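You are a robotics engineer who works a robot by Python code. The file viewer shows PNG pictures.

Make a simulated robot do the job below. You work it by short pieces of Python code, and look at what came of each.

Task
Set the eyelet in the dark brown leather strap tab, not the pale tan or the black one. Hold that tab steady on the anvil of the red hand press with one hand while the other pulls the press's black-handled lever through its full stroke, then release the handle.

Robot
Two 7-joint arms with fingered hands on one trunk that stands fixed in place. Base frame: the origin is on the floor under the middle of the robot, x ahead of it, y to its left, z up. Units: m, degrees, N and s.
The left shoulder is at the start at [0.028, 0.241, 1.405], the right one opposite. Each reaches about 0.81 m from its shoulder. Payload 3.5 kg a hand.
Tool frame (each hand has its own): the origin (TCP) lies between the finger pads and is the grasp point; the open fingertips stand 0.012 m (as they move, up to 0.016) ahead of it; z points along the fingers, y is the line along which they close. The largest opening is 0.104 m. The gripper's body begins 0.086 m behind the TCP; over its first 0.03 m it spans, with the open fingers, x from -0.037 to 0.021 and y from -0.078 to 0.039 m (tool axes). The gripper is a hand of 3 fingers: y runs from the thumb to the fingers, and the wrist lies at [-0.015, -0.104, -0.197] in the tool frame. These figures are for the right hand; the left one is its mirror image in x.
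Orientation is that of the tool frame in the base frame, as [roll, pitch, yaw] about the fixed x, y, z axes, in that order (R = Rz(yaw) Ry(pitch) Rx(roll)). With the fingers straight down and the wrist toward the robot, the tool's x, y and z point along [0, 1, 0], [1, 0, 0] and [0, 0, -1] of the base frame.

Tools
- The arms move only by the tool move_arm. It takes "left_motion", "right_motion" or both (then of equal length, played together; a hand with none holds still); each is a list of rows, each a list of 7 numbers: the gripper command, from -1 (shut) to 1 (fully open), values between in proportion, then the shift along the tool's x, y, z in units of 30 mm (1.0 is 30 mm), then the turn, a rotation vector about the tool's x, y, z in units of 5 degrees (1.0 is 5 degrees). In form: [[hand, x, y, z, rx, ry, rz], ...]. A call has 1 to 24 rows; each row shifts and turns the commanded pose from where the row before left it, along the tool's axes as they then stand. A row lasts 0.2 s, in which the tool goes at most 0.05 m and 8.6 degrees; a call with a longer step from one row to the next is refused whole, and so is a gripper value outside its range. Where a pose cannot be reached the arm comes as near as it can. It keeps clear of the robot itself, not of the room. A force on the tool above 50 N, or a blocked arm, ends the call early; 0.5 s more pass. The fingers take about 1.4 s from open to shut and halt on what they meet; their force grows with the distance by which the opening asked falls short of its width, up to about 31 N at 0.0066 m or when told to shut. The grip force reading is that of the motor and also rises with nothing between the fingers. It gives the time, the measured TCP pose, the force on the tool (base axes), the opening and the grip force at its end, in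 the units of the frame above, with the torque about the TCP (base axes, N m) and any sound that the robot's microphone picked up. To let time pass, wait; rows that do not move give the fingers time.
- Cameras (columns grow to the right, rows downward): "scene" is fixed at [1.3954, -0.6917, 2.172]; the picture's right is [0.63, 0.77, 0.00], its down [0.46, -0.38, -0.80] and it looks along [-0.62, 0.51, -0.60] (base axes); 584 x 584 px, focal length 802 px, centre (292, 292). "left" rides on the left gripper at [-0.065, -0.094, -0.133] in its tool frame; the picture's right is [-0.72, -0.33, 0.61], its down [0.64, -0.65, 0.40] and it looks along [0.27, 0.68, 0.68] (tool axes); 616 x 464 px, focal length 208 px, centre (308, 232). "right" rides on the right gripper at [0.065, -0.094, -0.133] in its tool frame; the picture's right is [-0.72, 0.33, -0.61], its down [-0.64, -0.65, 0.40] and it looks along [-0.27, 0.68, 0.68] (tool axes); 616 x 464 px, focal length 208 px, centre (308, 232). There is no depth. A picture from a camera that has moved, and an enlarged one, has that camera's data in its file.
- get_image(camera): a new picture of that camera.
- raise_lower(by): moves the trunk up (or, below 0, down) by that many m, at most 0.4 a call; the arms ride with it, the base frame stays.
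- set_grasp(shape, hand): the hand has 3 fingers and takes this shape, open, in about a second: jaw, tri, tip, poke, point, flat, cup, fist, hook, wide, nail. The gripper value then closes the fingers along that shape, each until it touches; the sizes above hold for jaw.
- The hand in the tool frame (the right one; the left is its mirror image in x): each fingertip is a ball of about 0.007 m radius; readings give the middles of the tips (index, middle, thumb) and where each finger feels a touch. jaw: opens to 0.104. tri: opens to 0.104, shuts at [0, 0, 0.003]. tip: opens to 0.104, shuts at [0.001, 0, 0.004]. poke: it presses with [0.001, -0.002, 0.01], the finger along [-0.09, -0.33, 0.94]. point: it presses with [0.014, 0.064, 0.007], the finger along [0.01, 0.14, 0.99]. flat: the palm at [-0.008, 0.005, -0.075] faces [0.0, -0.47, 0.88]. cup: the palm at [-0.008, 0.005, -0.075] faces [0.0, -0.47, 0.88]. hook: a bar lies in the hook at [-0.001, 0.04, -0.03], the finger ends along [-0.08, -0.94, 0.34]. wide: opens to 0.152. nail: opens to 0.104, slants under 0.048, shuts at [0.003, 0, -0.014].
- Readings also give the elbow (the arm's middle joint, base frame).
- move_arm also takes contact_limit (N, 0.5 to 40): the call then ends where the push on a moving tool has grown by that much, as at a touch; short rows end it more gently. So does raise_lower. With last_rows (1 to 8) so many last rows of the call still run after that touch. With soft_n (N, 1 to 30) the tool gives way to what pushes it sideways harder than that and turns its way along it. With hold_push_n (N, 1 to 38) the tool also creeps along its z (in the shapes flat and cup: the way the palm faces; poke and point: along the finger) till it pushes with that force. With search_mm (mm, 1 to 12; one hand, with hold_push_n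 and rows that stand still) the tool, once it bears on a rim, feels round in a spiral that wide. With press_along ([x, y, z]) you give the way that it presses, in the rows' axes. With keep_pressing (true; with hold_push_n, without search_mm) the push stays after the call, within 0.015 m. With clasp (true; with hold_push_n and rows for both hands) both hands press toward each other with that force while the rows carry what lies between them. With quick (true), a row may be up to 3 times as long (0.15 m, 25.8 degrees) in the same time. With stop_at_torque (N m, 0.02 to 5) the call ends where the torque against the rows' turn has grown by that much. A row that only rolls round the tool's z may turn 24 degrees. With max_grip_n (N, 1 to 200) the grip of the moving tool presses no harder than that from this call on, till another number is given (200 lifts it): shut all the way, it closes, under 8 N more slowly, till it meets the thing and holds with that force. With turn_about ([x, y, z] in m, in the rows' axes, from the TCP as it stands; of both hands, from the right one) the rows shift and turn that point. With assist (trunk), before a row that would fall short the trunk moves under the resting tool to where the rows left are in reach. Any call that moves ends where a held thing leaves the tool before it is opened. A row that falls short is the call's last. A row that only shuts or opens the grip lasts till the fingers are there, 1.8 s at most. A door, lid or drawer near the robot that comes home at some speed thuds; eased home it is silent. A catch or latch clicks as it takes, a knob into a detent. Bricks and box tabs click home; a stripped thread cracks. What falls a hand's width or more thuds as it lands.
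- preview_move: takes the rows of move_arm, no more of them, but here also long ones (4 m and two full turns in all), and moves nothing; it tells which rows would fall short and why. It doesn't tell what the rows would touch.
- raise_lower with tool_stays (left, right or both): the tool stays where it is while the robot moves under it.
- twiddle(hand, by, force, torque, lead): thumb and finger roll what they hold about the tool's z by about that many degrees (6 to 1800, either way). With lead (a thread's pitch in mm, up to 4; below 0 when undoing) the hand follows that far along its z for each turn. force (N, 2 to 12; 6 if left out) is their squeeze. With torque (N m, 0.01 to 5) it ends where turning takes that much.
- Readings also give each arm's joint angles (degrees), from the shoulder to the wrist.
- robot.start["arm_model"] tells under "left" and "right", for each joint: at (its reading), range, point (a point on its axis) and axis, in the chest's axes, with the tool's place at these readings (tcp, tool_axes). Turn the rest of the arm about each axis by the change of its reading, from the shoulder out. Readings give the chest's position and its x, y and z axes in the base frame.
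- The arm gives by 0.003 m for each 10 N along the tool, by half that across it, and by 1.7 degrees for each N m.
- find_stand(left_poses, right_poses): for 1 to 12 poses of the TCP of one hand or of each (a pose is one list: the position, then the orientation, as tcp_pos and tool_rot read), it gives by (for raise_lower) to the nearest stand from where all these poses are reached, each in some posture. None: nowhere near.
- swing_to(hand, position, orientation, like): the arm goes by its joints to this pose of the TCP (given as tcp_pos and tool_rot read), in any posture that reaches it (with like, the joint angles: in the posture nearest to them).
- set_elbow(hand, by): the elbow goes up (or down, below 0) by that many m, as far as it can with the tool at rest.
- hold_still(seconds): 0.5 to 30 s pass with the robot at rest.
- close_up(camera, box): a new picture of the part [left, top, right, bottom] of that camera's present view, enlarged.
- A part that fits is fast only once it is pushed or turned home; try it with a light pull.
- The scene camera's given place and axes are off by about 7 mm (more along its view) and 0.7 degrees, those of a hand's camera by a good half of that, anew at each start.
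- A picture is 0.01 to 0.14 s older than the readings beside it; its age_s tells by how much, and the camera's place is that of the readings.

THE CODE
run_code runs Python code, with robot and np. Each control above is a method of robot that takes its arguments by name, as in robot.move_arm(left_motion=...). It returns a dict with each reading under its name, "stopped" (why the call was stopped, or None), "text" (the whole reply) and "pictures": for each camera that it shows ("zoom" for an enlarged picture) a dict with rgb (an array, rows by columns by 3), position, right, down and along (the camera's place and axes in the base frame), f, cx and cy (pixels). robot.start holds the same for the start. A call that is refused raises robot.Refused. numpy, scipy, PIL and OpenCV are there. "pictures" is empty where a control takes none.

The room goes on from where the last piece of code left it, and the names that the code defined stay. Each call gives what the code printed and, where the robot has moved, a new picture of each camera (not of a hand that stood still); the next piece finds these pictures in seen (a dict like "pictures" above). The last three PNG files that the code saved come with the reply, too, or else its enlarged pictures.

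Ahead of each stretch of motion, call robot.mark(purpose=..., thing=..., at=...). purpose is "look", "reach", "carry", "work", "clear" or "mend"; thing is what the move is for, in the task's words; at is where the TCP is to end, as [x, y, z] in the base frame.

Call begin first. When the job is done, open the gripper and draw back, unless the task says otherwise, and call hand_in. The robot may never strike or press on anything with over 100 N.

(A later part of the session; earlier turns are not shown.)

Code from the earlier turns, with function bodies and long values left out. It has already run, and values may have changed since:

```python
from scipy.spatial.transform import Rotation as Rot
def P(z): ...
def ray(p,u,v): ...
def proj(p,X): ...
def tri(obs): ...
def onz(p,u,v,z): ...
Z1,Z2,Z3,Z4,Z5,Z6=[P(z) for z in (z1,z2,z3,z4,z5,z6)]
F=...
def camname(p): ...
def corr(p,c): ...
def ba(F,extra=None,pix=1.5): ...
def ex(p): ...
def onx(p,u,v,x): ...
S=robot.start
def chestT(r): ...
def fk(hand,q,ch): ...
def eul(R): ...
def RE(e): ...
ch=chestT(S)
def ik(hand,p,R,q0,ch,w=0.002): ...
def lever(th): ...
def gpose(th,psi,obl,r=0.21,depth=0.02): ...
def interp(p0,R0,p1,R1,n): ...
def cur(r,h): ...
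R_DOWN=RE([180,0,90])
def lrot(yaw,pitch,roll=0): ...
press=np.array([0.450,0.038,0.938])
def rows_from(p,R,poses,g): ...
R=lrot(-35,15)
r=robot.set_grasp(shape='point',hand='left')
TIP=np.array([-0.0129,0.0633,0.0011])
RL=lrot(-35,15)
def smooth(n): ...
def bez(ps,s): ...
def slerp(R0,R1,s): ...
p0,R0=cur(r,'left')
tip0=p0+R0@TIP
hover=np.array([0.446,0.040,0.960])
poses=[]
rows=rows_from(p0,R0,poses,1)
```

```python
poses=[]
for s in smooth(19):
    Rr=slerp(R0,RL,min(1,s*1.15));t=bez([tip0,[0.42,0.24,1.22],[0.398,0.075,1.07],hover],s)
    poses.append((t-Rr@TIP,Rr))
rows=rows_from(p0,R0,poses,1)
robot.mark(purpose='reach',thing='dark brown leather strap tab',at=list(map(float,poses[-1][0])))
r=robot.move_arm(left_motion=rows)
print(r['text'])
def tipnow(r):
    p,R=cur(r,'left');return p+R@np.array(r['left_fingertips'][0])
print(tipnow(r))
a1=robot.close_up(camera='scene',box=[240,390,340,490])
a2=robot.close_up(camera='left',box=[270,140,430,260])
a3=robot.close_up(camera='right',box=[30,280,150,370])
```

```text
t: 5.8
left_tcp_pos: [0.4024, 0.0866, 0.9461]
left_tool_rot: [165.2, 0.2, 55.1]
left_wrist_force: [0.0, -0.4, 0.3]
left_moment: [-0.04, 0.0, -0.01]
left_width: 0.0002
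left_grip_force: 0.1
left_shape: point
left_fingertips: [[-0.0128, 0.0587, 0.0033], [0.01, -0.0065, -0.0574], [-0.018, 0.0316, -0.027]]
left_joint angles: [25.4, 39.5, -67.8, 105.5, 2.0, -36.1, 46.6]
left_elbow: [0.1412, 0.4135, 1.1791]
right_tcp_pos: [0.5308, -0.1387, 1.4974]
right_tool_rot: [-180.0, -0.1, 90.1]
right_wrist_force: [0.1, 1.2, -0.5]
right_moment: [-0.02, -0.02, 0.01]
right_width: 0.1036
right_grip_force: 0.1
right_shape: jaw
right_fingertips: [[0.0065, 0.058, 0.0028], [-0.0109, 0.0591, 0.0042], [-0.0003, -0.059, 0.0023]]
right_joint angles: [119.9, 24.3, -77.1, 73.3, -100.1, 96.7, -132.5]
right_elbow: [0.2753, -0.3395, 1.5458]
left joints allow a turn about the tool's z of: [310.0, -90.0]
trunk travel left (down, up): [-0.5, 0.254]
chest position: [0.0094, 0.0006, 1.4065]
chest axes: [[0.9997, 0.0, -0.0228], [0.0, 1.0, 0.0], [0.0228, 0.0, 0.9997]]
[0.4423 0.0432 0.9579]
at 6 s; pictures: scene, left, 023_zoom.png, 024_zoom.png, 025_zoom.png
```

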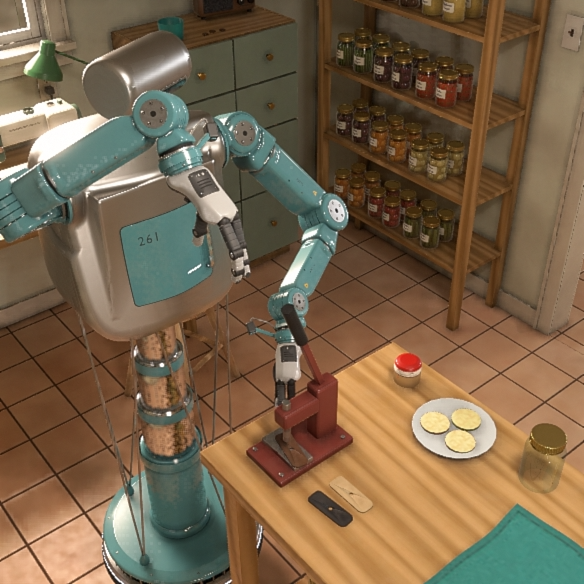

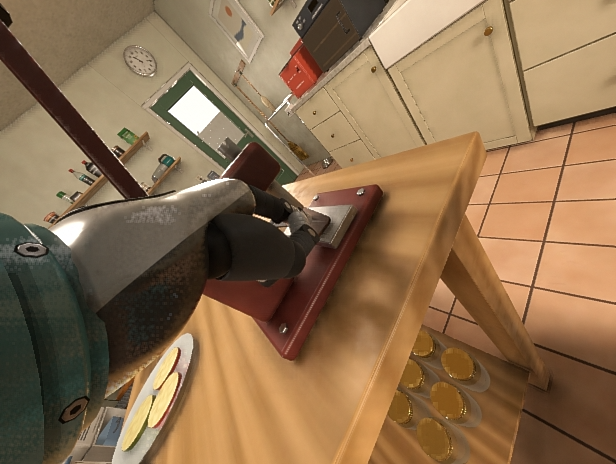

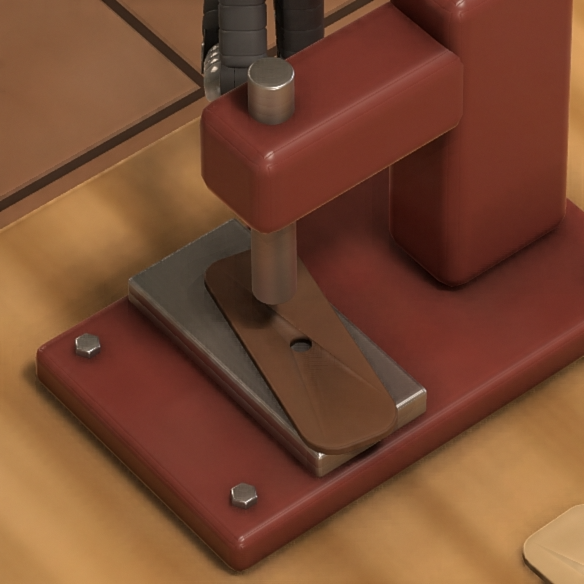

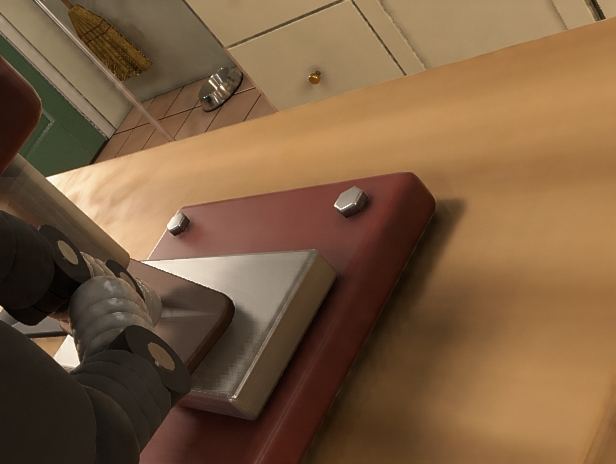

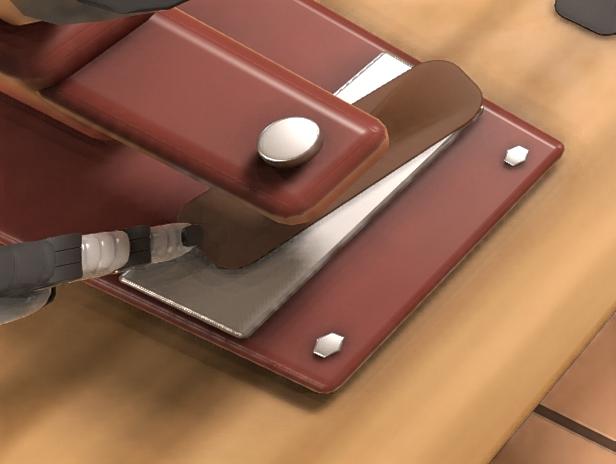

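```python
A2=P(a2);A2['cam']='left';A3=P(a3);A3['cam']='right'
F2={k:list(v) for k,v in F.items()}
F2['A'].append((A2,351,199));F2['B'].append((A2,177,221))
F2['anv_nr'].append((A2,316,252));F2['anv_nl'].append((A2,232,399))
C,pts=ba(F2,ex)
ca3=corr(A3,C['right']);ca2=corr(A2,C['left']);c6=corr(Z6,C['scene']);c2=corr(Z2,C['scene'])
print('tip proj',proj(ca3,tipnow(r)),proj(ca2,tipnow(r)))
zt=pts['anv_nr'][2]+0.0035
print('zt',zt,'hole',onz(c6,305,324,zt),'ram',pts['ramtop'],'ram bottom',onx(c6,266,252,pts['ramtop'][0]))
print('tab corner L',onz(ca2,226,297,zt),onz(ca2,190,368,zt),onz(ca2,140,263,zt))
print('tab near end R',[onz(ca3,*uv,zt) for uv in [(178,212),(226,268),(260,258),(482,100),(436,61)]])
print('anvil corners',[onz(c6,*uv,zt-.0035) for uv in [(58,236),(211,147),(485,392),(333,486)]])
```

```text
A [ 0.4334 -0.0243  0.9229] [0.0022 0.0026 0.0024] [[-0.6, -0.1], [-0.2, 0.6], [-0.8, 0.2], [-0.2, -0.5]]
B [ 0.5242 -0.0242  0.923 ] [0.0024 0.0026 0.0024] [[1.0, 0.9], [0.7, -0.9], [2.6, 1.2], [-1.3, 0.7]]
C [0.5238 0.1411 0.923 ] [0.0025 0.0028 0.0025] [[-0.3, 0.4], [-0.3, 0.4]]
D [0.4333 0.1406 0.9229] [0.0023 0.0025 0.0024] [[0.1, -0.5], [0.3, 0.3]]
ramtop [0.4782 0.0256 1.0592] [0.0021 0.0024 0.0024] [[-0.9, 0.1], [-0.3, -1.2], [-0.1, 0.1]]
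htop [0.4779 0.0322 1.2899] [0.0019 0.0021 0.0024] [[0.7, 0.0], [-0.0, 0.3], [-0.1, -0.2]]
tan [0.6385 0.0615 0.9042] [0.0026 0.0028 0.0027] [[-0.6, 0.2], [-0.1, 0.3], [-0.9, 0.1]]
black [0.6384 0.0067 0.9042] [0.0026 0.0028 0.0027] [[0.1, -0.2], [0.0, 0.3], [-0.2, -0.3]]
anv_nr [0.4244 0.0019 0.931 ] [0.0022 0.0025 0.0024] [[0.7, -1.2], [1.0, 2.0], [-1.4, -0.1], [0.7, -0.8]]
anv_nl [0.4244 0.0497 0.9311] [0.0022 0.0024 0.0024] [[-0.6, -0.8], [0.5, -1.4], [0.5, 0.7]]
hbase [0.4772 0.1157 1.0607] [0.0021 0.0024 0.0028] [[-0.7, -0.0], [-0.2, 0.0]]
scene [-0.0011 -0.0012  0.0012] [ 0.886  -0.4483  0.1397]
right [0.0024 0.0008 0.0003] [-0.044   0.4303 -0.12  ]
left [-0.0003 -0.0006  0.0013] [ 0.0264 -0.7173  0.0233]
tip proj [175.5405 237.0398] [136.2821 315.8435]
zt 0.9344503091548221 hole [0.4903 0.0283 0.9345] ram [0.4782 0.0256 1.0592] ram bottom [0.4782 0.0258 0.9518]
tab corner L [0.4467 0.0199 0.9345] [0.444  0.0441 0.9345] [0.5073 0.0053 0.9345]
tab near end R [array([0.4497, 0.0541, 0.9345]), array([0.4409, 0.0253, 0.9345]), array([0.4484, 0.0192, 0.9345]), array([0.5343, 0.0043, 0.9345]), array([0.5386, 0.0314, 0.9345])]
anvil corners [array([0.4249, 0.0008, 0.931 ]), array([0.4251, 0.05  , 0.931 ]), array([0.5333, 0.0504, 0.931 ]), array([0.533 , 0.0024, 0.931 ])]
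at 6 s; pictures: none, as the robot has not moved
```

```python
p0,R0=cur(r,'left');t0=tipnow(r)
tg=[[0.448,0.041,0.9545],[0.4525,0.0395,0.950],[0.454,0.039,0.946]]+[[0.454,0.039,z] for z in np.arange(0.944,0.933,-0.0015)]
poses=[(p0+np.array(t)-t0,R0) for t in tg]
robot.mark(purpose='reach',thing='dark brown leather strap tab',at=list(map(float,p0+np.array([0.454,0.039,0.941])-t0)))
r=robot.move_arm(left_motion=rows_from(p0,R0,poses,1),contact_limit=2.5)
print(r['text']);print(tipnow(r))
a1=robot.close_up(camera='scene',box=[260,410,320,480])
a2=robot.close_up(camera='left',box=[270,160,390,250])
a3=robot.close_up(camera='right',box=[30,280,150,370])
```

```text
t: 8.4
left_tcp_pos: [0.4145, 0.0815, 0.9264]
left_tool_rot: [165.2, 0.2, 55.1]
left_wrist_force: [-0.7, 0.1, -0.1]
left_moment: [-0.01, -0.02, 0.01]
left_width: 0.0963
left_grip_force: 0.0
left_shape: point
left_fingertips: [[-0.0143, 0.0642, -0.002], [0.01, -0.0065, -0.0574], [-0.018, 0.0316, -0.027]]
left_joint angles: [26.5, 36.9, -68.9, 99.3, 1.2, -32.6, 47.3]
left_elbow: [0.1458, 0.4008, 1.1764]
right_tcp_pos: [0.5308, -0.1388, 1.4974]
right_tool_rot: [-180.0, -0.1, 90.0]
right_wrist_force: [0.2, 0.5, 0.4]
right_moment: [-0.02, 0.0, -0.01]
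right_width: 0.1036
right_grip_force: 0.0
right_shape: jaw
right_fingertips: [[0.0065, 0.058, 0.0028], [-0.0109, 0.0591, 0.0042], [-0.0003, -0.059, 0.0023]]
right_joint angles: [119.9, 24.3, -77.1, 73.2, -100.1, 96.7, -132.5]
right_elbow: [0.2753, -0.3395, 1.5458]
left joints allow a turn about the tool's z of: [310.0, -90.0]
trunk travel left (down, up): [-0.5, 0.254]
chest position: [0.0094, 0.0006, 1.406]
chest axes: [[0.9997, 0.0, -0.0229], [0.0, 1.0, 0.0], [0.0229, 0.0, 0.9997]]
stopped in row 10 (left hand): the force on the tool changed by as much as was asked; the commanded pose now lies on the row's line, as far along as the tool got
[0.4568 0.0346 0.9448]
at 8 s; pictures: scene, left, 028_zoom.png, 029_zoom.png, 030_zoom.png
```

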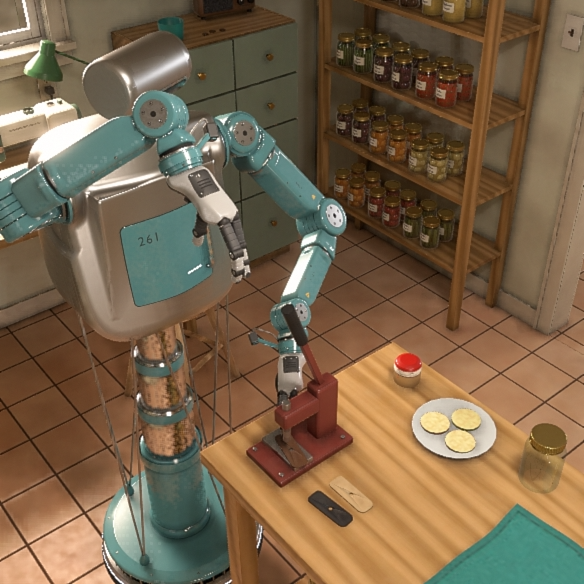

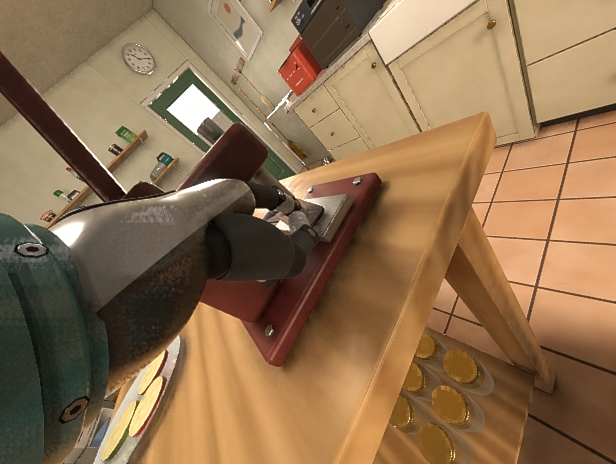

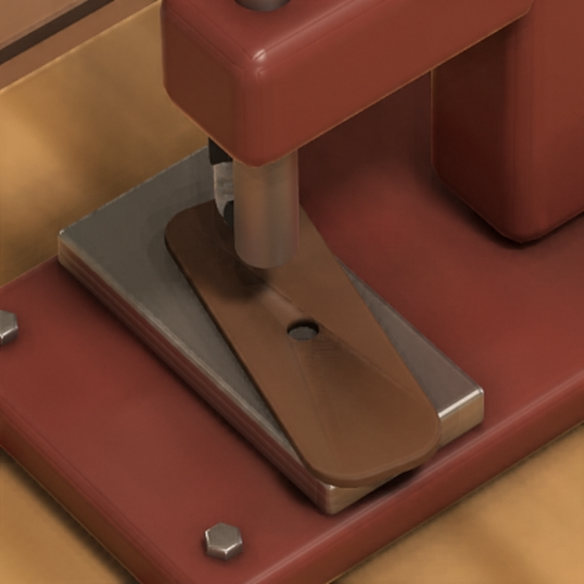

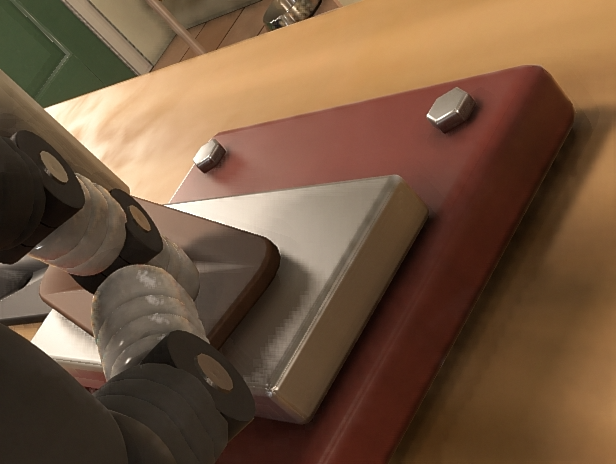

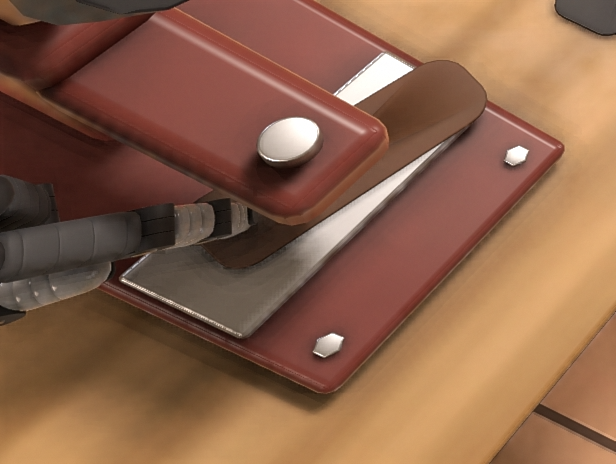

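```python
p0,R0=cur(r,'left')
down=[float(v) for v in R0.T@np.array([0,0,-1.])]
robot.mark(purpose='work',thing='dark brown leather strap tab',at=list(map(float,p0+[0,0,-0.003])))
r=robot.move_arm(left_motion=[[1,0,0,0,0,0,0]]*5,hold_push_n=5,press_along=down,keep_pressing=True)
print(r['text']);print(tipnow(r))
a1=robot.close_up(camera='scene',box=[260,410,320,480])
a2=robot.close_up(camera='left',box=[270,160,390,250])
a3=robot.close_up(camera='right',box=[30,280,150,370])
```

```text
t: 10.0
left_tcp_pos: [0.4155, 0.0821, 0.9203]
left_tool_rot: [164.5, 0.1, 55.0]
left_wrist_force: [-0.3, 0.5, 3.5]
left_mean force: [-0.22, 0.29, 2.1]
left_still pressing with: 5
left_moment: [-0.2, -0.19, 0.02]
left_width: 0.0
left_grip_force: 0.0
left_shape: point
left_fingertips: [[-0.0145, 0.0642, -0.0007], [0.01, -0.0065, -0.0574], [-0.018, 0.0316, -0.027]]
left_touch: [[-0.0139, 0.0629, 0.0037], -, -]
left_joint angles: [25.7, 36.4, -68.4, 98.0, 0.0, -31.1, 47.6]
left_elbow: [0.1443, 0.4018, 1.1746]
right_tcp_pos: [0.5305, -0.1388, 1.4975]
right_tool_rot: [-180.0, -0.1, 90.0]
right_wrist_force: [0.2, 0.8, 0.5]
right_mean force: [0.06, -0.06, 0.03]
right_moment: [-0.02, -0.02, 0.01]
right_width: 0.1036
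right_grip_force: 0.0
right_shape: jaw
right_fingertips: [[0.0065, 0.058, 0.0028], [-0.0109, 0.0591, 0.0042], [-0.0003, -0.059, 0.0023]]
right_joint angles: [119.9, 24.3, -77.1, 73.2, -100.1, 96.7, -132.5]
right_elbow: [0.2753, -0.3395, 1.5458]
left joints allow a turn about the tool's z of: [310.0, -80.0]
trunk travel left (down, up): [-0.5, 0.254]
chest position: [0.0091, 0.0006, 1.4061]
chest axes: [[0.9997, 0.0, -0.0226], [0.0, 1.0, 0.0], [0.0226, 0.0, 0.9997]]
[0.4577 0.0349 0.9382]
at 10 s; pictures: scene, left, 033_zoom.png, 034_zoom.png, 035_zoom.png
```

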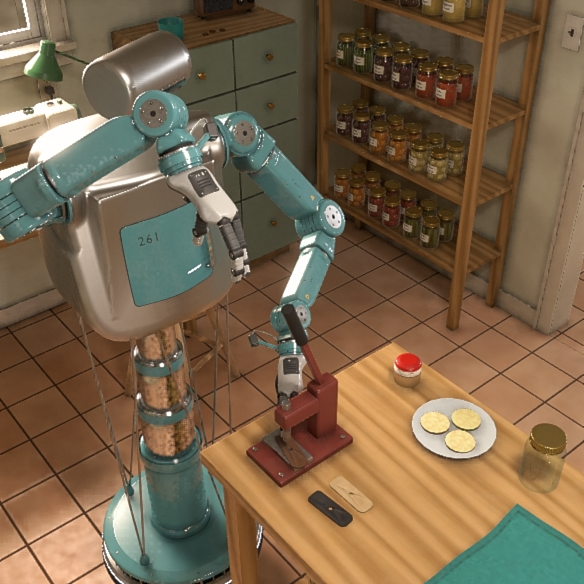

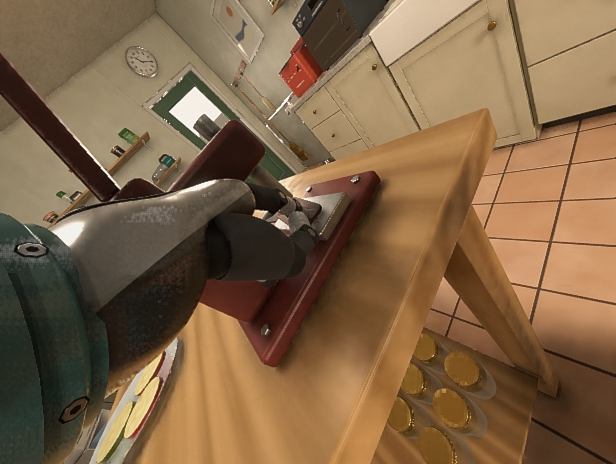

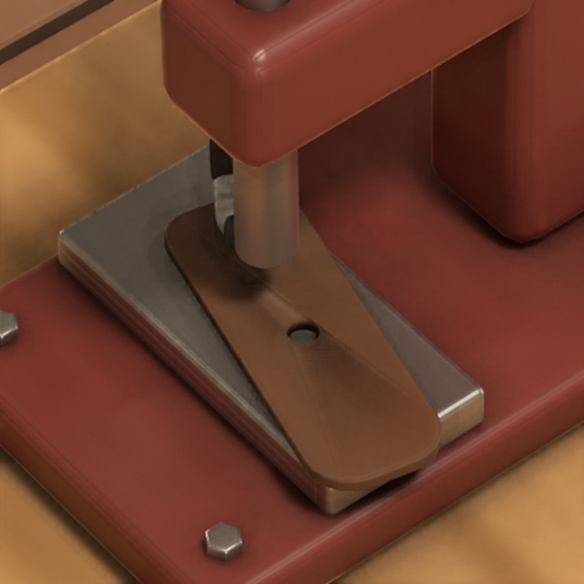

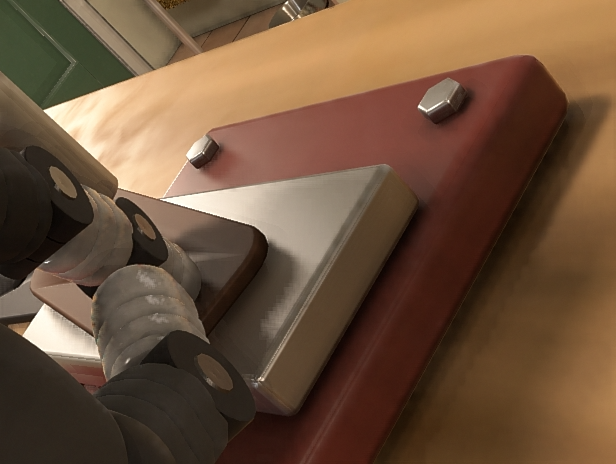

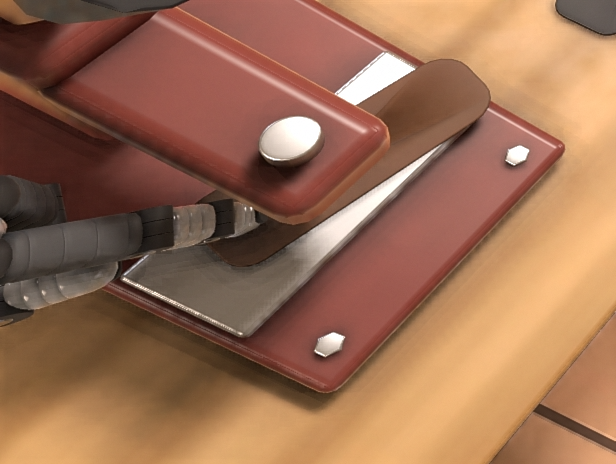

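```python
RAM=np.array([0.4785,0.0257])
h=onz(c6,303,332,zt);print(h,'target px',proj(c6,[*RAM,zt]))
d=np.r_[RAM-h[:2],0];print(d)
p0,R0=cur(r,'left')
down=[float(v) for v in R0.T@np.array([0,0,-1.])]
poses=[(p0+d*s,R0) for s in list(smooth(7))+[1,1]]
robot.mark(purpose='work',thing='dark brown leather strap tab',at=list(map(float,p0+d)))
r=robot.move_arm(left_motion=rows_from(p0,R0,poses,1),hold_push_n=5,press_along=down,keep_pressing=True)
print(r['text']);print(tipnow(r))
a1=robot.close_up(camera='scene',box=[260,410,320,480])
a2=robot.close_up(camera='left',box=[270,160,390,250])
a3=robot.close_up(camera='right',box=[30,280,150,370])
```

```text
[0.492  0.0262 0.9345] target px [267.2559 301.6689]
[-0.0135 -0.0005  0.    ]
t: 12.0
left_tcp_pos: [0.4023, 0.0789, 0.9217]
left_tool_rot: [164.4, 0.3, 55.2]
left_wrist_force: [1.4, 0.6, 4.9]
left_mean force: [0.92, 0.26, 5.21]
left_still pressing with: 5
left_moment: [-0.25, -0.17, 0.05]
left_width: 0.0
left_grip_force: 0.0
left_shape: point
left_fingertips: [[-0.0143, 0.0624, 0.0005], [0.01, -0.0065, -0.0574], [-0.018, 0.0316, -0.027]]
left_touch: [[-0.0135, 0.0611, 0.0037], -, -]
left_joint angles: [23.3, 36.9, -67.4, 100.3, -2.2, -32.1, 48.3]
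left_elbow: [0.1359, 0.4002, 1.1704]
right_tcp_pos: [0.5305, -0.1387, 1.4975]
right_tool_rot: [-180.0, -0.1, 90.0]
right_wrist_force: [-0.1, -0.2, 0.3]
right_mean force: [0.23, 0.21, 0.18]
right_moment: [0.02, 0.0, 0.01]
right_width: 0.1036
right_grip_force: 0.0
right_shape: jaw
right_fingertips: [[0.0065, 0.058, 0.0028], [-0.0109, 0.0591, 0.0042], [-0.0003, -0.059, 0.0023]]
right_joint angles: [119.9, 24.3, -77.1, 73.2, -100.1, 96.7, -132.5]
right_elbow: [0.2753, -0.3395, 1.5458]
left joints allow a turn about the tool's z of: [300.0, -80.0]
trunk travel left (down, up): [-0.5, 0.254]
chest position: [0.0091, 0.0006, 1.406]
chest axes: [[0.9997, 0.0, -0.0226], [0.0, 1.0, 0.0], [0.0226, 0.0, 0.9997]]
[0.4437 0.0329 0.9381]
at 12 s; pictures: scene, left, 038_zoom.png, 039_zoom.png, 040_zoom.png
```

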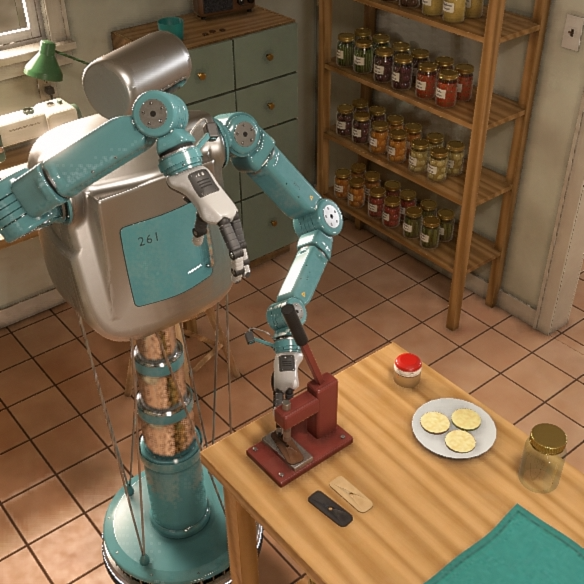

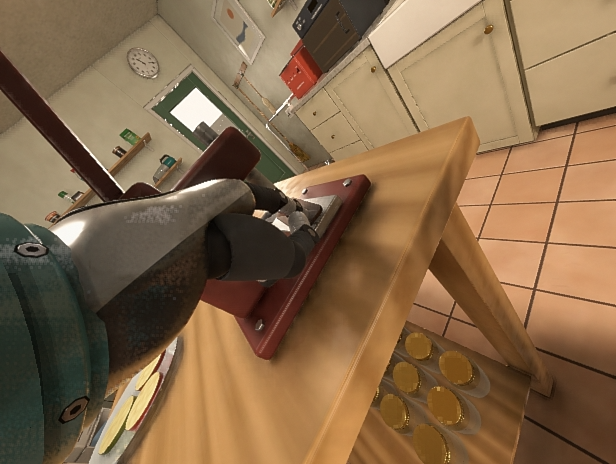

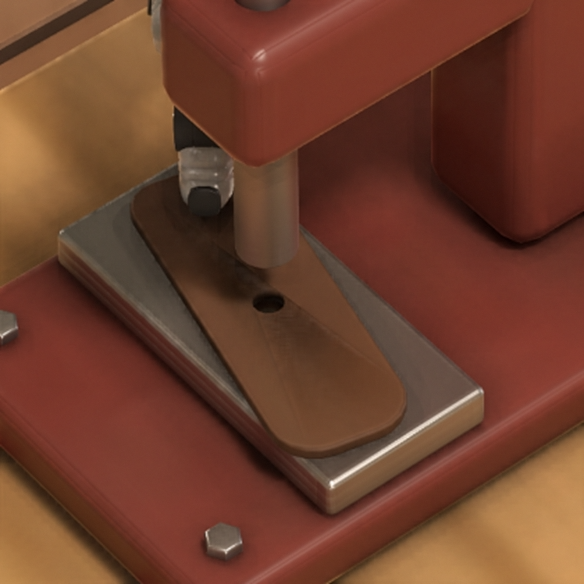

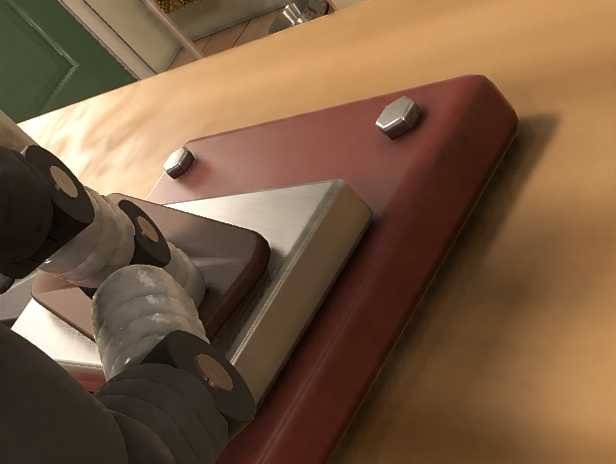

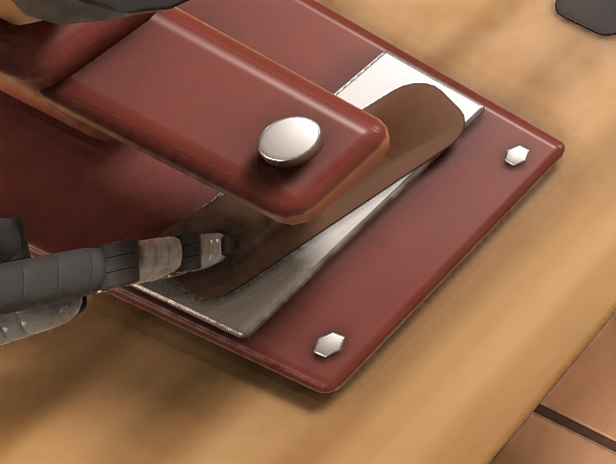

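```python
PIV=np.array([0.478,0.119,1.052])
PSI,OBL,RG,DEP=90,36,0.21,0.003
gp,gR=gpose(20,PSI,OBL,RG,DEP);print(gp,eul(gR))
p0,R0=cur(r,'right')
posesR=[];gs=[]
for s in smooth(15):
    posesR.append((bez([p0,[0.485,-0.05,1.43],[0.478,0.062,1.345],gp],s),slerp(R0,gR,min(1,s*1.1))));gs.append(1-0.6*min(1,s*1.3))
hp=[[x,y,z] for x in(-.028,0,.024) for y,z in [(-.045,-.1),(-.03,-.085),(0,-.075),(.03,-.06),(0.03,-.12)]]+[[0,-.035,-.06],[0,-.036,-.03],[0,-.036,0]]+[[x,y,z] for x in(-.018,.014) for y,z in[(.04,-.04),(.036,0)]]+[[.065,-.094,-.133]]
hp=np.array(hp)
a,m=lever(20);LP=np.array([PIV+a*t for t in np.linspace(0,0.255,40)])
q=np.array(r['right_joint angles'])
for p,R in posesR:
    W=p+hp@R.T;q,e=ik('right',p,R,q,chestT(r))
    print(p,round(np.linalg.norm(W[:,None]-LP[None],axis=2).min()-0.013,3),np.round(q))
rowsR=rows_from(p0,R0,posesR,gs)
print(robot.preview_move(right_motion=rows_from(p0,R0,posesR+[gpose(t,PSI,OBL,RG,DEP) for t in range(28,93,8)],1))['text'])
```

```text
[0.478  0.0455 1.2468] [180.  34.  90.]
[ 0.527  -0.1317  1.4922] 0.246 [ 120.   24.  -78.   75. -100.   97. -131.]
[ 0.5215 -0.1198  1.4831] 0.231 [ 119.   23.  -78.   77. -101.   98. -129.]
[ 0.5149 -0.1038  1.4707] 0.212 [ 119.   21.  -80.   79. -102.   99. -126.]
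[ 0.5077 -0.0844  1.4553] 0.188 [ 119.   18.  -81.   81. -103.   99. -123.]
[ 0.5008 -0.0626  1.4373] 0.161 [ 118.   14.  -83.   82. -104.  101. -120.]
[ 0.4946 -0.0399  1.417 ] 0.132 [ 117.   10.  -85.   82. -105.  102. -117.]
[ 0.4894 -0.0176  1.3951] 0.103 [ 116.    5.  -87.   81. -107.  102. -115.]
[0.4853 0.0027 1.372 ] 0.076 [ 115.   -0.  -90.   78. -108.  103. -114.]
[0.4823 0.0198 1.3486] 0.052 [ 114.   -5.  -92.   75. -109.  103. -113.]
[0.4803 0.0328 1.3255] 0.035 [ 112.  -10.  -95.   72. -110.  104. -113.]
[0.4791 0.0413 1.3036] 0.025 [ 110.  -13.  -98.   69. -112.  104. -113.]
[0.4784 0.0458 1.2839] 0.023 [ 108.  -16. -100.   67. -113.  104. -114.]
[0.4781 0.0471 1.2672] 0.023 [ 106.  -17. -102.   66. -113.  103. -113.]
[0.478  0.0465 1.2545] 0.023 [ 105.  -17. -103.   67. -114.  103. -112.]
[0.478  0.0455 1.2468] 0.023 [ 104.  -17. -104.   67. -114.  103. -111.]
every row is in reach
right fingertips at the last pose, as now bent (base frame): [[0.536, -0.083, 1.044], [0.537, -0.096, 1.033], [0.419, -0.088, 1.041]]
at 12 s; pictures: scene
```

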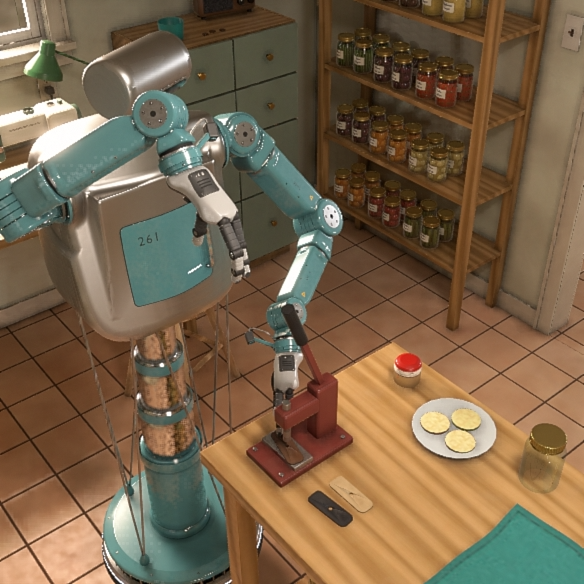

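```python
robot.mark(purpose='reach',thing="press's black-handled lever",at=list(map(float,gp)))
r=robot.move_arm(right_motion=rowsR)
print(r['text']);print(tipnow(r))
b1=robot.close_up(camera='scene',box=[240,250,360,370])
b2=robot.close_up(camera='right',box=[200,160,420,330])
a1=robot.close_up(camera='scene',box=[260,410,320,480])
```

```text
t: 15.5
left_tcp_pos: [0.4018, 0.0789, 0.9217]
left_tool_rot: [164.4, 0.3, 55.0]
left_wrist_force: [1.0, 0.6, 4.8]
left_still pressing with: 5
left_moment: [-0.24, -0.19, 0.03]
left_width: 0.0958
left_grip_force: 0.2
left_shape: point
left_fingertips: [[-0.0143, 0.0624, 0.0005], [0.01, -0.0065, -0.0574], [-0.018, 0.0316, -0.027]]
left_touch: [[-0.0138, 0.0607, 0.0046], -, -]
left_joint angles: [23.2, 36.9, -67.4, 100.3, -2.2, -32.1, 48.1]
left_elbow: [0.1333, 0.3989, 1.1703]
right_tcp_pos: [0.4776, 0.0446, 1.2472]
right_tool_rot: [-179.9, 34.0, 89.8]
right_wrist_force: [0.3, 0.0, 0.4]
right_moment: [-0.02, -0.01, -0.01]
right_width: 0.0735
right_grip_force: 0.0
right_shape: jaw
right_fingertips: [[0.0061, 0.0428, 0.0037], [-0.0108, 0.044, 0.0046], [0.0001, -0.0439, 0.003]]
right_joint angles: [99.8, -16.5, -97.9, 66.3, -121.7, 106.6, -114.1]
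right_elbow: [0.3087, -0.1269, 1.4431]
right joints allow a turn about the tool's z of: [10.0, -50.0]
trunk travel left (down, up): [-0.5, 0.254]
chest position: [0.0089, 0.0003, 1.4063]
chest axes: [[0.9997, 0.0, -0.0225], [0.0, 1.0, 0.0002], [0.0225, -0.0002, 0.9997]]
[0.443  0.0327 0.9381]
at 16 s; pictures: scene, right, left, 045_zoom.png, 046_zoom.png, 047_zoom.png
```

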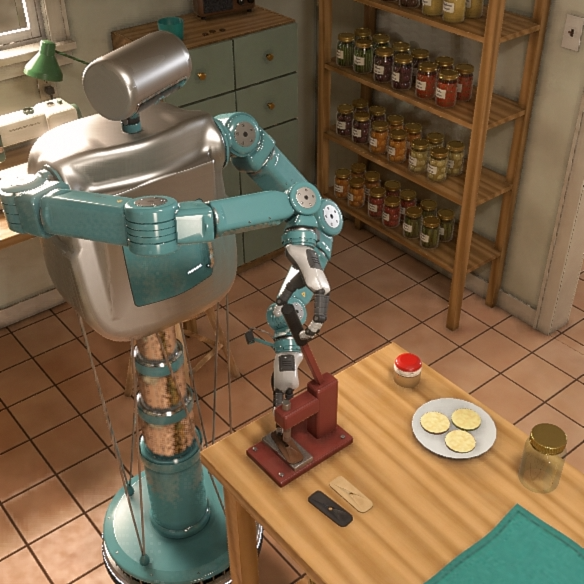

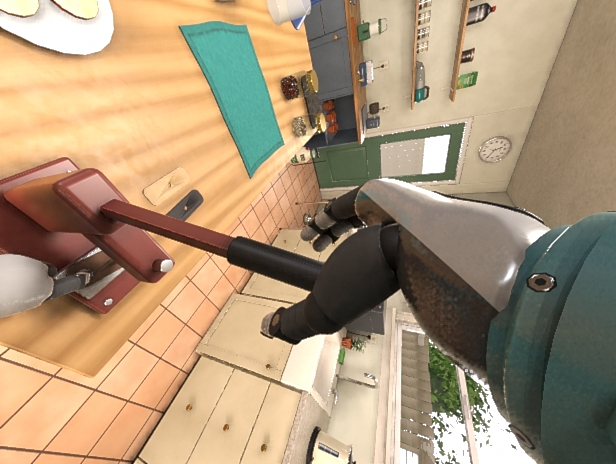

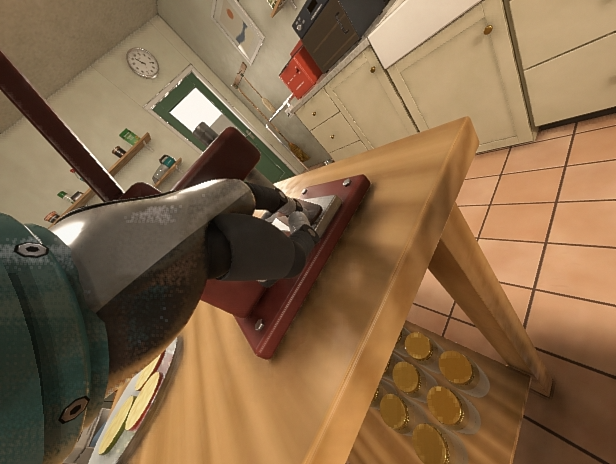

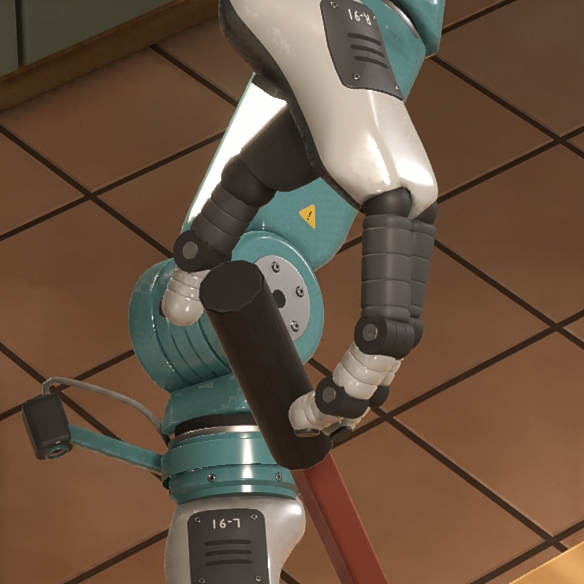

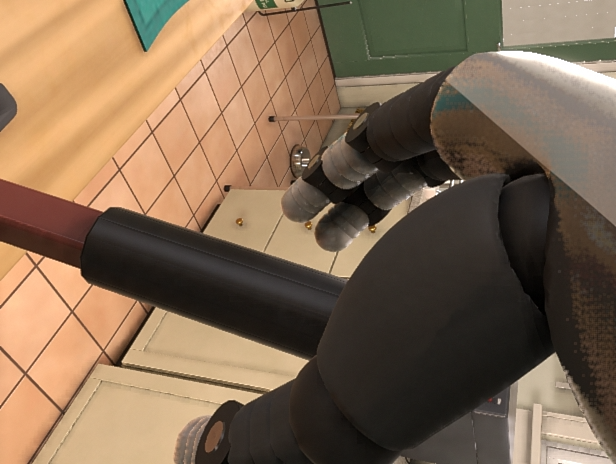

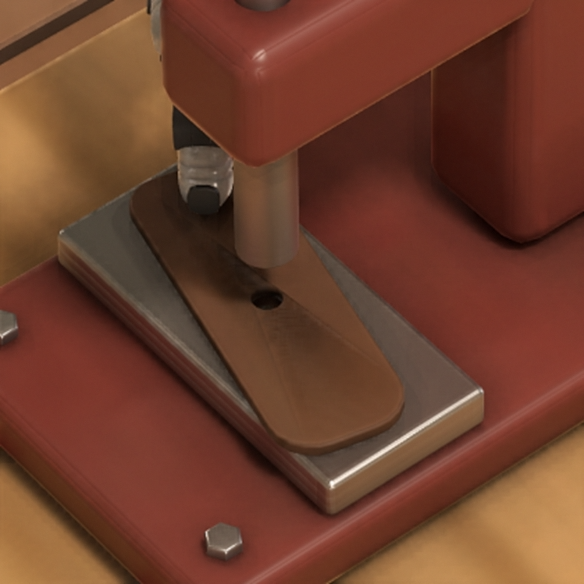

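```python
print('hole',onz(c6,266,298,zt))
B1=corr(P(b1),C['scene']);B2=corr(P(b2),C['right'])
p,R=cur(r,'right')
for t in r['right_fingertips']:
    w=p+R@np.array(t);print(w,proj(B1,w),proj(B2,w))
a,m=lever(20)
for t in (0.15,0.153,0.21,0.253): print(t,proj(B1,PIV+a*t),proj(B2,PIV+a*t))
print(tri([(B1,303,447),(B2,103,243)]))
cr=corr(seen['right'],C['right'])
print(proj(cr,pts['ramtop']),proj(cr,pts['A']),proj(cr,pts['hbase']))
b3=robot.close_up(camera='right',box=[20,150,260,330])
B3=corr(P(b3),C['right']);print(proj(B3,pts['ramtop']),proj(B3,pts['A']),proj(B3,pts['hbase']))
```

```text
hole [0.4773 0.0262 0.9345]
[0.5204 0.0474 1.2407] [335.0102 425.4064] [299.66   210.1711]
[0.5216 0.0329 1.2494] [307.3415 424.4435] [332.3958 238.4873]
[0.4337 0.0432 1.2447] [183.9578 313.0653] [205.4357 455.526 ]
0.15 [304.6371 446.1688] [101.3884 247.0434]
0.153 [302.6352 441.6803] [109.8113 249.9197]
0.21 [263.4931 353.9165] [279.7277 307.9431]
0.253 [232.5022 284.4294] [421.7119 356.4282]
(array([0.4787, 0.0675, 1.193 ]), [0.0009, 0.0009])
[167.288  267.1076] [107.9741 302.6922] [106.5469 207.6985]
[378.0753 301.6006] [225.8514 392.9253] [222.1888 149.1324]
at 16 s; pictures: 049_zoom.png
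```

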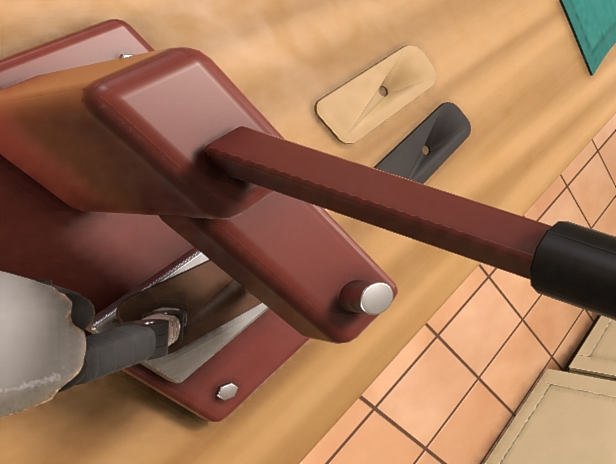

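```python
robot.mark(purpose='reach',thing="press's black-handled lever",at=list(map(float,gp)))
r=robot.move_arm(right_motion=[[-1,0,0,0,0,0,0]])
print(r['text'])
b1=robot.close_up(camera='scene',box=[240,250,360,370])
b2=robot.close_up(camera='right',box=[200,160,420,330])
```

```text
t: 18.7
left_tcp_pos: [0.4011, 0.0802, 0.9224]
left_tool_rot: [164.5, 0.2, 55.1]
left_wrist_force: [-0.3, 0.6, 5.4]
left_mean force: [-0.01, 0.45, 4.97]
left_still pressing with: 5
left_moment: [-0.23, -0.21, -0.03]
left_width: 0.0958
left_grip_force: 0.0
left_shape: point
left_fingertips: [[-0.0139, 0.063, 0.0004], [0.01, -0.0065, -0.0574], [-0.018, 0.0316, -0.027]]
left_touch: [[-0.0143, 0.0607, 0.0052], -, -]
left_joint angles: [23.2, 36.9, -67.4, 100.5, -2.2, -32.3, 48.1]
left_elbow: [0.1333, 0.3989, 1.1703]
right_tcp_pos: [0.4779, 0.0443, 1.2467]
right_tool_rot: [-179.9, 34.0, 89.8]
right_wrist_force: [0.5, -1.9, 0.6]
right_mean force: [0.31, -0.68, 0.02]
right_moment: [0.04, 0.05, 0.07]
right_width: 0.0159
right_grip_force: 29.0
right_shape: jaw
right_fingertips: [[0.0064, 0.0179, 0.0037], [-0.0107, 0.0141, 0.0053], [-0.0001, -0.0167, 0.0031]]
right_touch: [[0.0059, 0.0141, 0.0042], [-0.0108, 0.0118, 0.0026], [0.0012, -0.011, 0.0025]]
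right_joint angles: [99.7, -16.5, -97.9, 66.3, -121.7, 106.5, -114.0]
right_elbow: [0.3087, -0.1269, 1.4431]
right joints allow a turn about the tool's z of: [10.0, -50.0]
trunk travel left (down, up): [-0.5, 0.254]
chest position: [0.0091, 0.0002, 1.4063]
chest axes: [[0.9997, 0.0, -0.0226], [0.0, 1.0, 0.0003], [0.0226, -0.0003, 0.9997]]
at 19 s; pictures: scene, right, 051_zoom.png, 052_zoom.png
```

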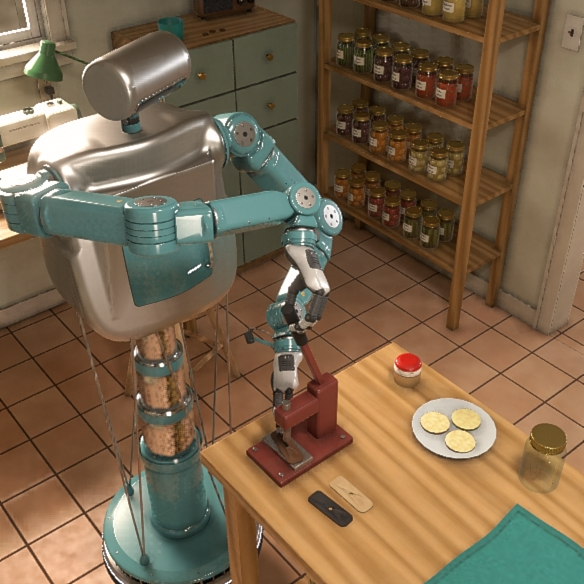

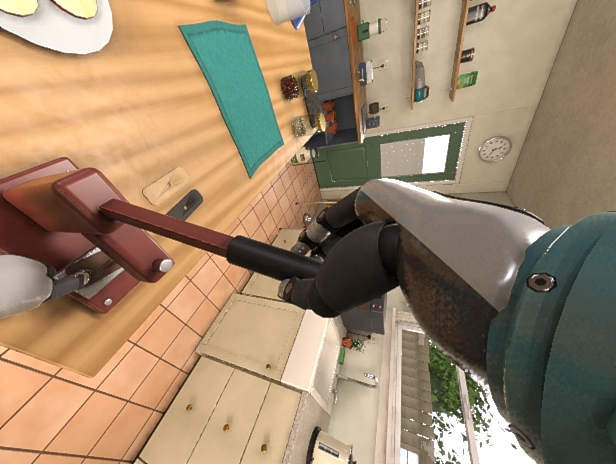

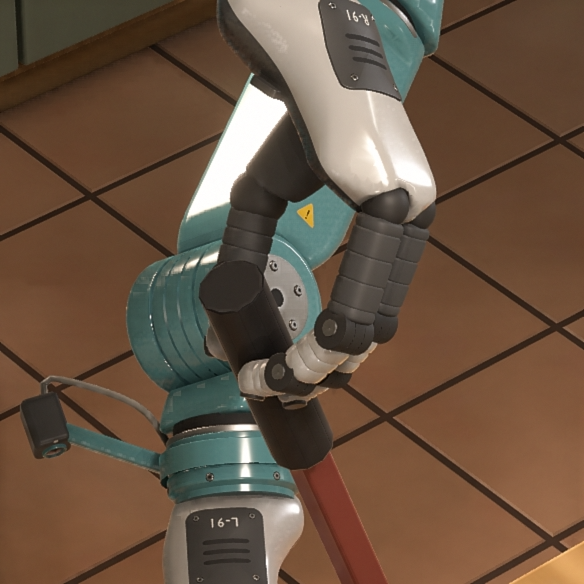

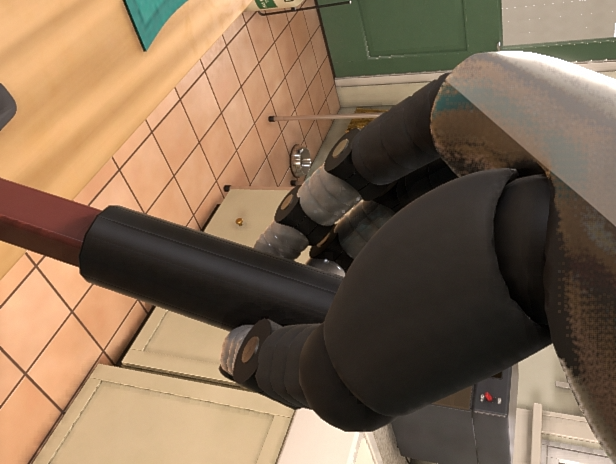

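```python
def arc(p,R,piv,dths):
    out=[]
    for d in dths:
        Q=Rot.from_euler('x',d,degrees=True).as_matrix();out.append((piv+Q@(p-piv),Q@R))
    return out
pc,Rc=gp.copy(),gR.copy()
ps=arc(pc,Rc,PIV,[1.5,4,7,10.5,14,17.5,21,24,26.5,28])
robot.mark(purpose='work',thing="press's black-handled lever",at=list(map(float,ps[-1][0])))
r=robot.move_arm(right_motion=rows_from(pc,Rc,ps,-1))
pc,Rc=ps[-1];print(pc)
print(r['text'])
def rep(r,th):
    a,m=lever(th);f=np.array(r['right_wrist_force']);print('radial',f@a,'tangential',f@m,'x',f[0])
rep(r,48)
b1=robot.close_up(camera='scene',box=[200,290,360,450])
b2=robot.close_up(camera='right',box=[20,130,380,400])
a1=robot.close_up(camera='scene',box=[260,410,320,480])
```

```text
[ 0.478  -0.0374  1.1895]
t: 20.4
left_tcp_pos: [0.3996, 0.0819, 0.9211]
left_tool_rot: [164.3, 0.5, 55.0]
left_wrist_force: [0.0, -0.7, 3.7]
left_still pressing with: 5
left_moment: [-0.23, -0.16, -0.05]
left_width: 0.0
left_grip_force: 0.0
left_shape: point
left_fingertips: [[-0.0138, 0.0638, -0.0001], [0.01, -0.0065, -0.0574], [-0.018, 0.0316, -0.027]]
left_touch: [[-0.0141, 0.0614, 0.0052], -, -]
left_joint angles: [23.2, 36.9, -67.4, 100.4, -2.1, -32.2, 48.1]
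left_elbow: [0.1333, 0.3989, 1.1703]
right_tcp_pos: [0.4772, 0.0014, 1.2251]
right_tool_rot: [-179.9, 20.2, 89.7]
right_wrist_force: [1.0, 0.9, 1.8]
right_moment: [-0.02, 0.05, -0.03]
right_width: 0.0002
right_grip_force: 0.2
right_shape: jaw
right_fingertips: [[0.0058, 0.0095, 0.004], [-0.0105, 0.0025, 0.0037], [0.0007, -0.0047, 0.0019]]
right_joint angles: [97.1, 1.7, -94.7, 88.6, -122.8, 100.5, -102.2]
right_elbow: [0.3287, -0.2191, 1.4335]
right joints allow a turn about the tool's z of: [60.0, -60.0]
trunk travel left (down, up): [-0.5, 0.254]
chest position: [0.0067, 0.0027, 1.4058]
chest axes: [[0.9997, -0.0001, -0.0225], [0.0001, 1.0, -0.0017], [0.0225, 0.0017, 0.9997]]
stopped in row 7 (right hand): the held thing left the tool; the commanded pose is now the measured one
radial 0.53560474851629 tangential -1.9398782315822822 x 1.0
at 20 s; pictures: scene, right, left, 055_zoom.png, 056_zoom.png, 057_zoom.png
```

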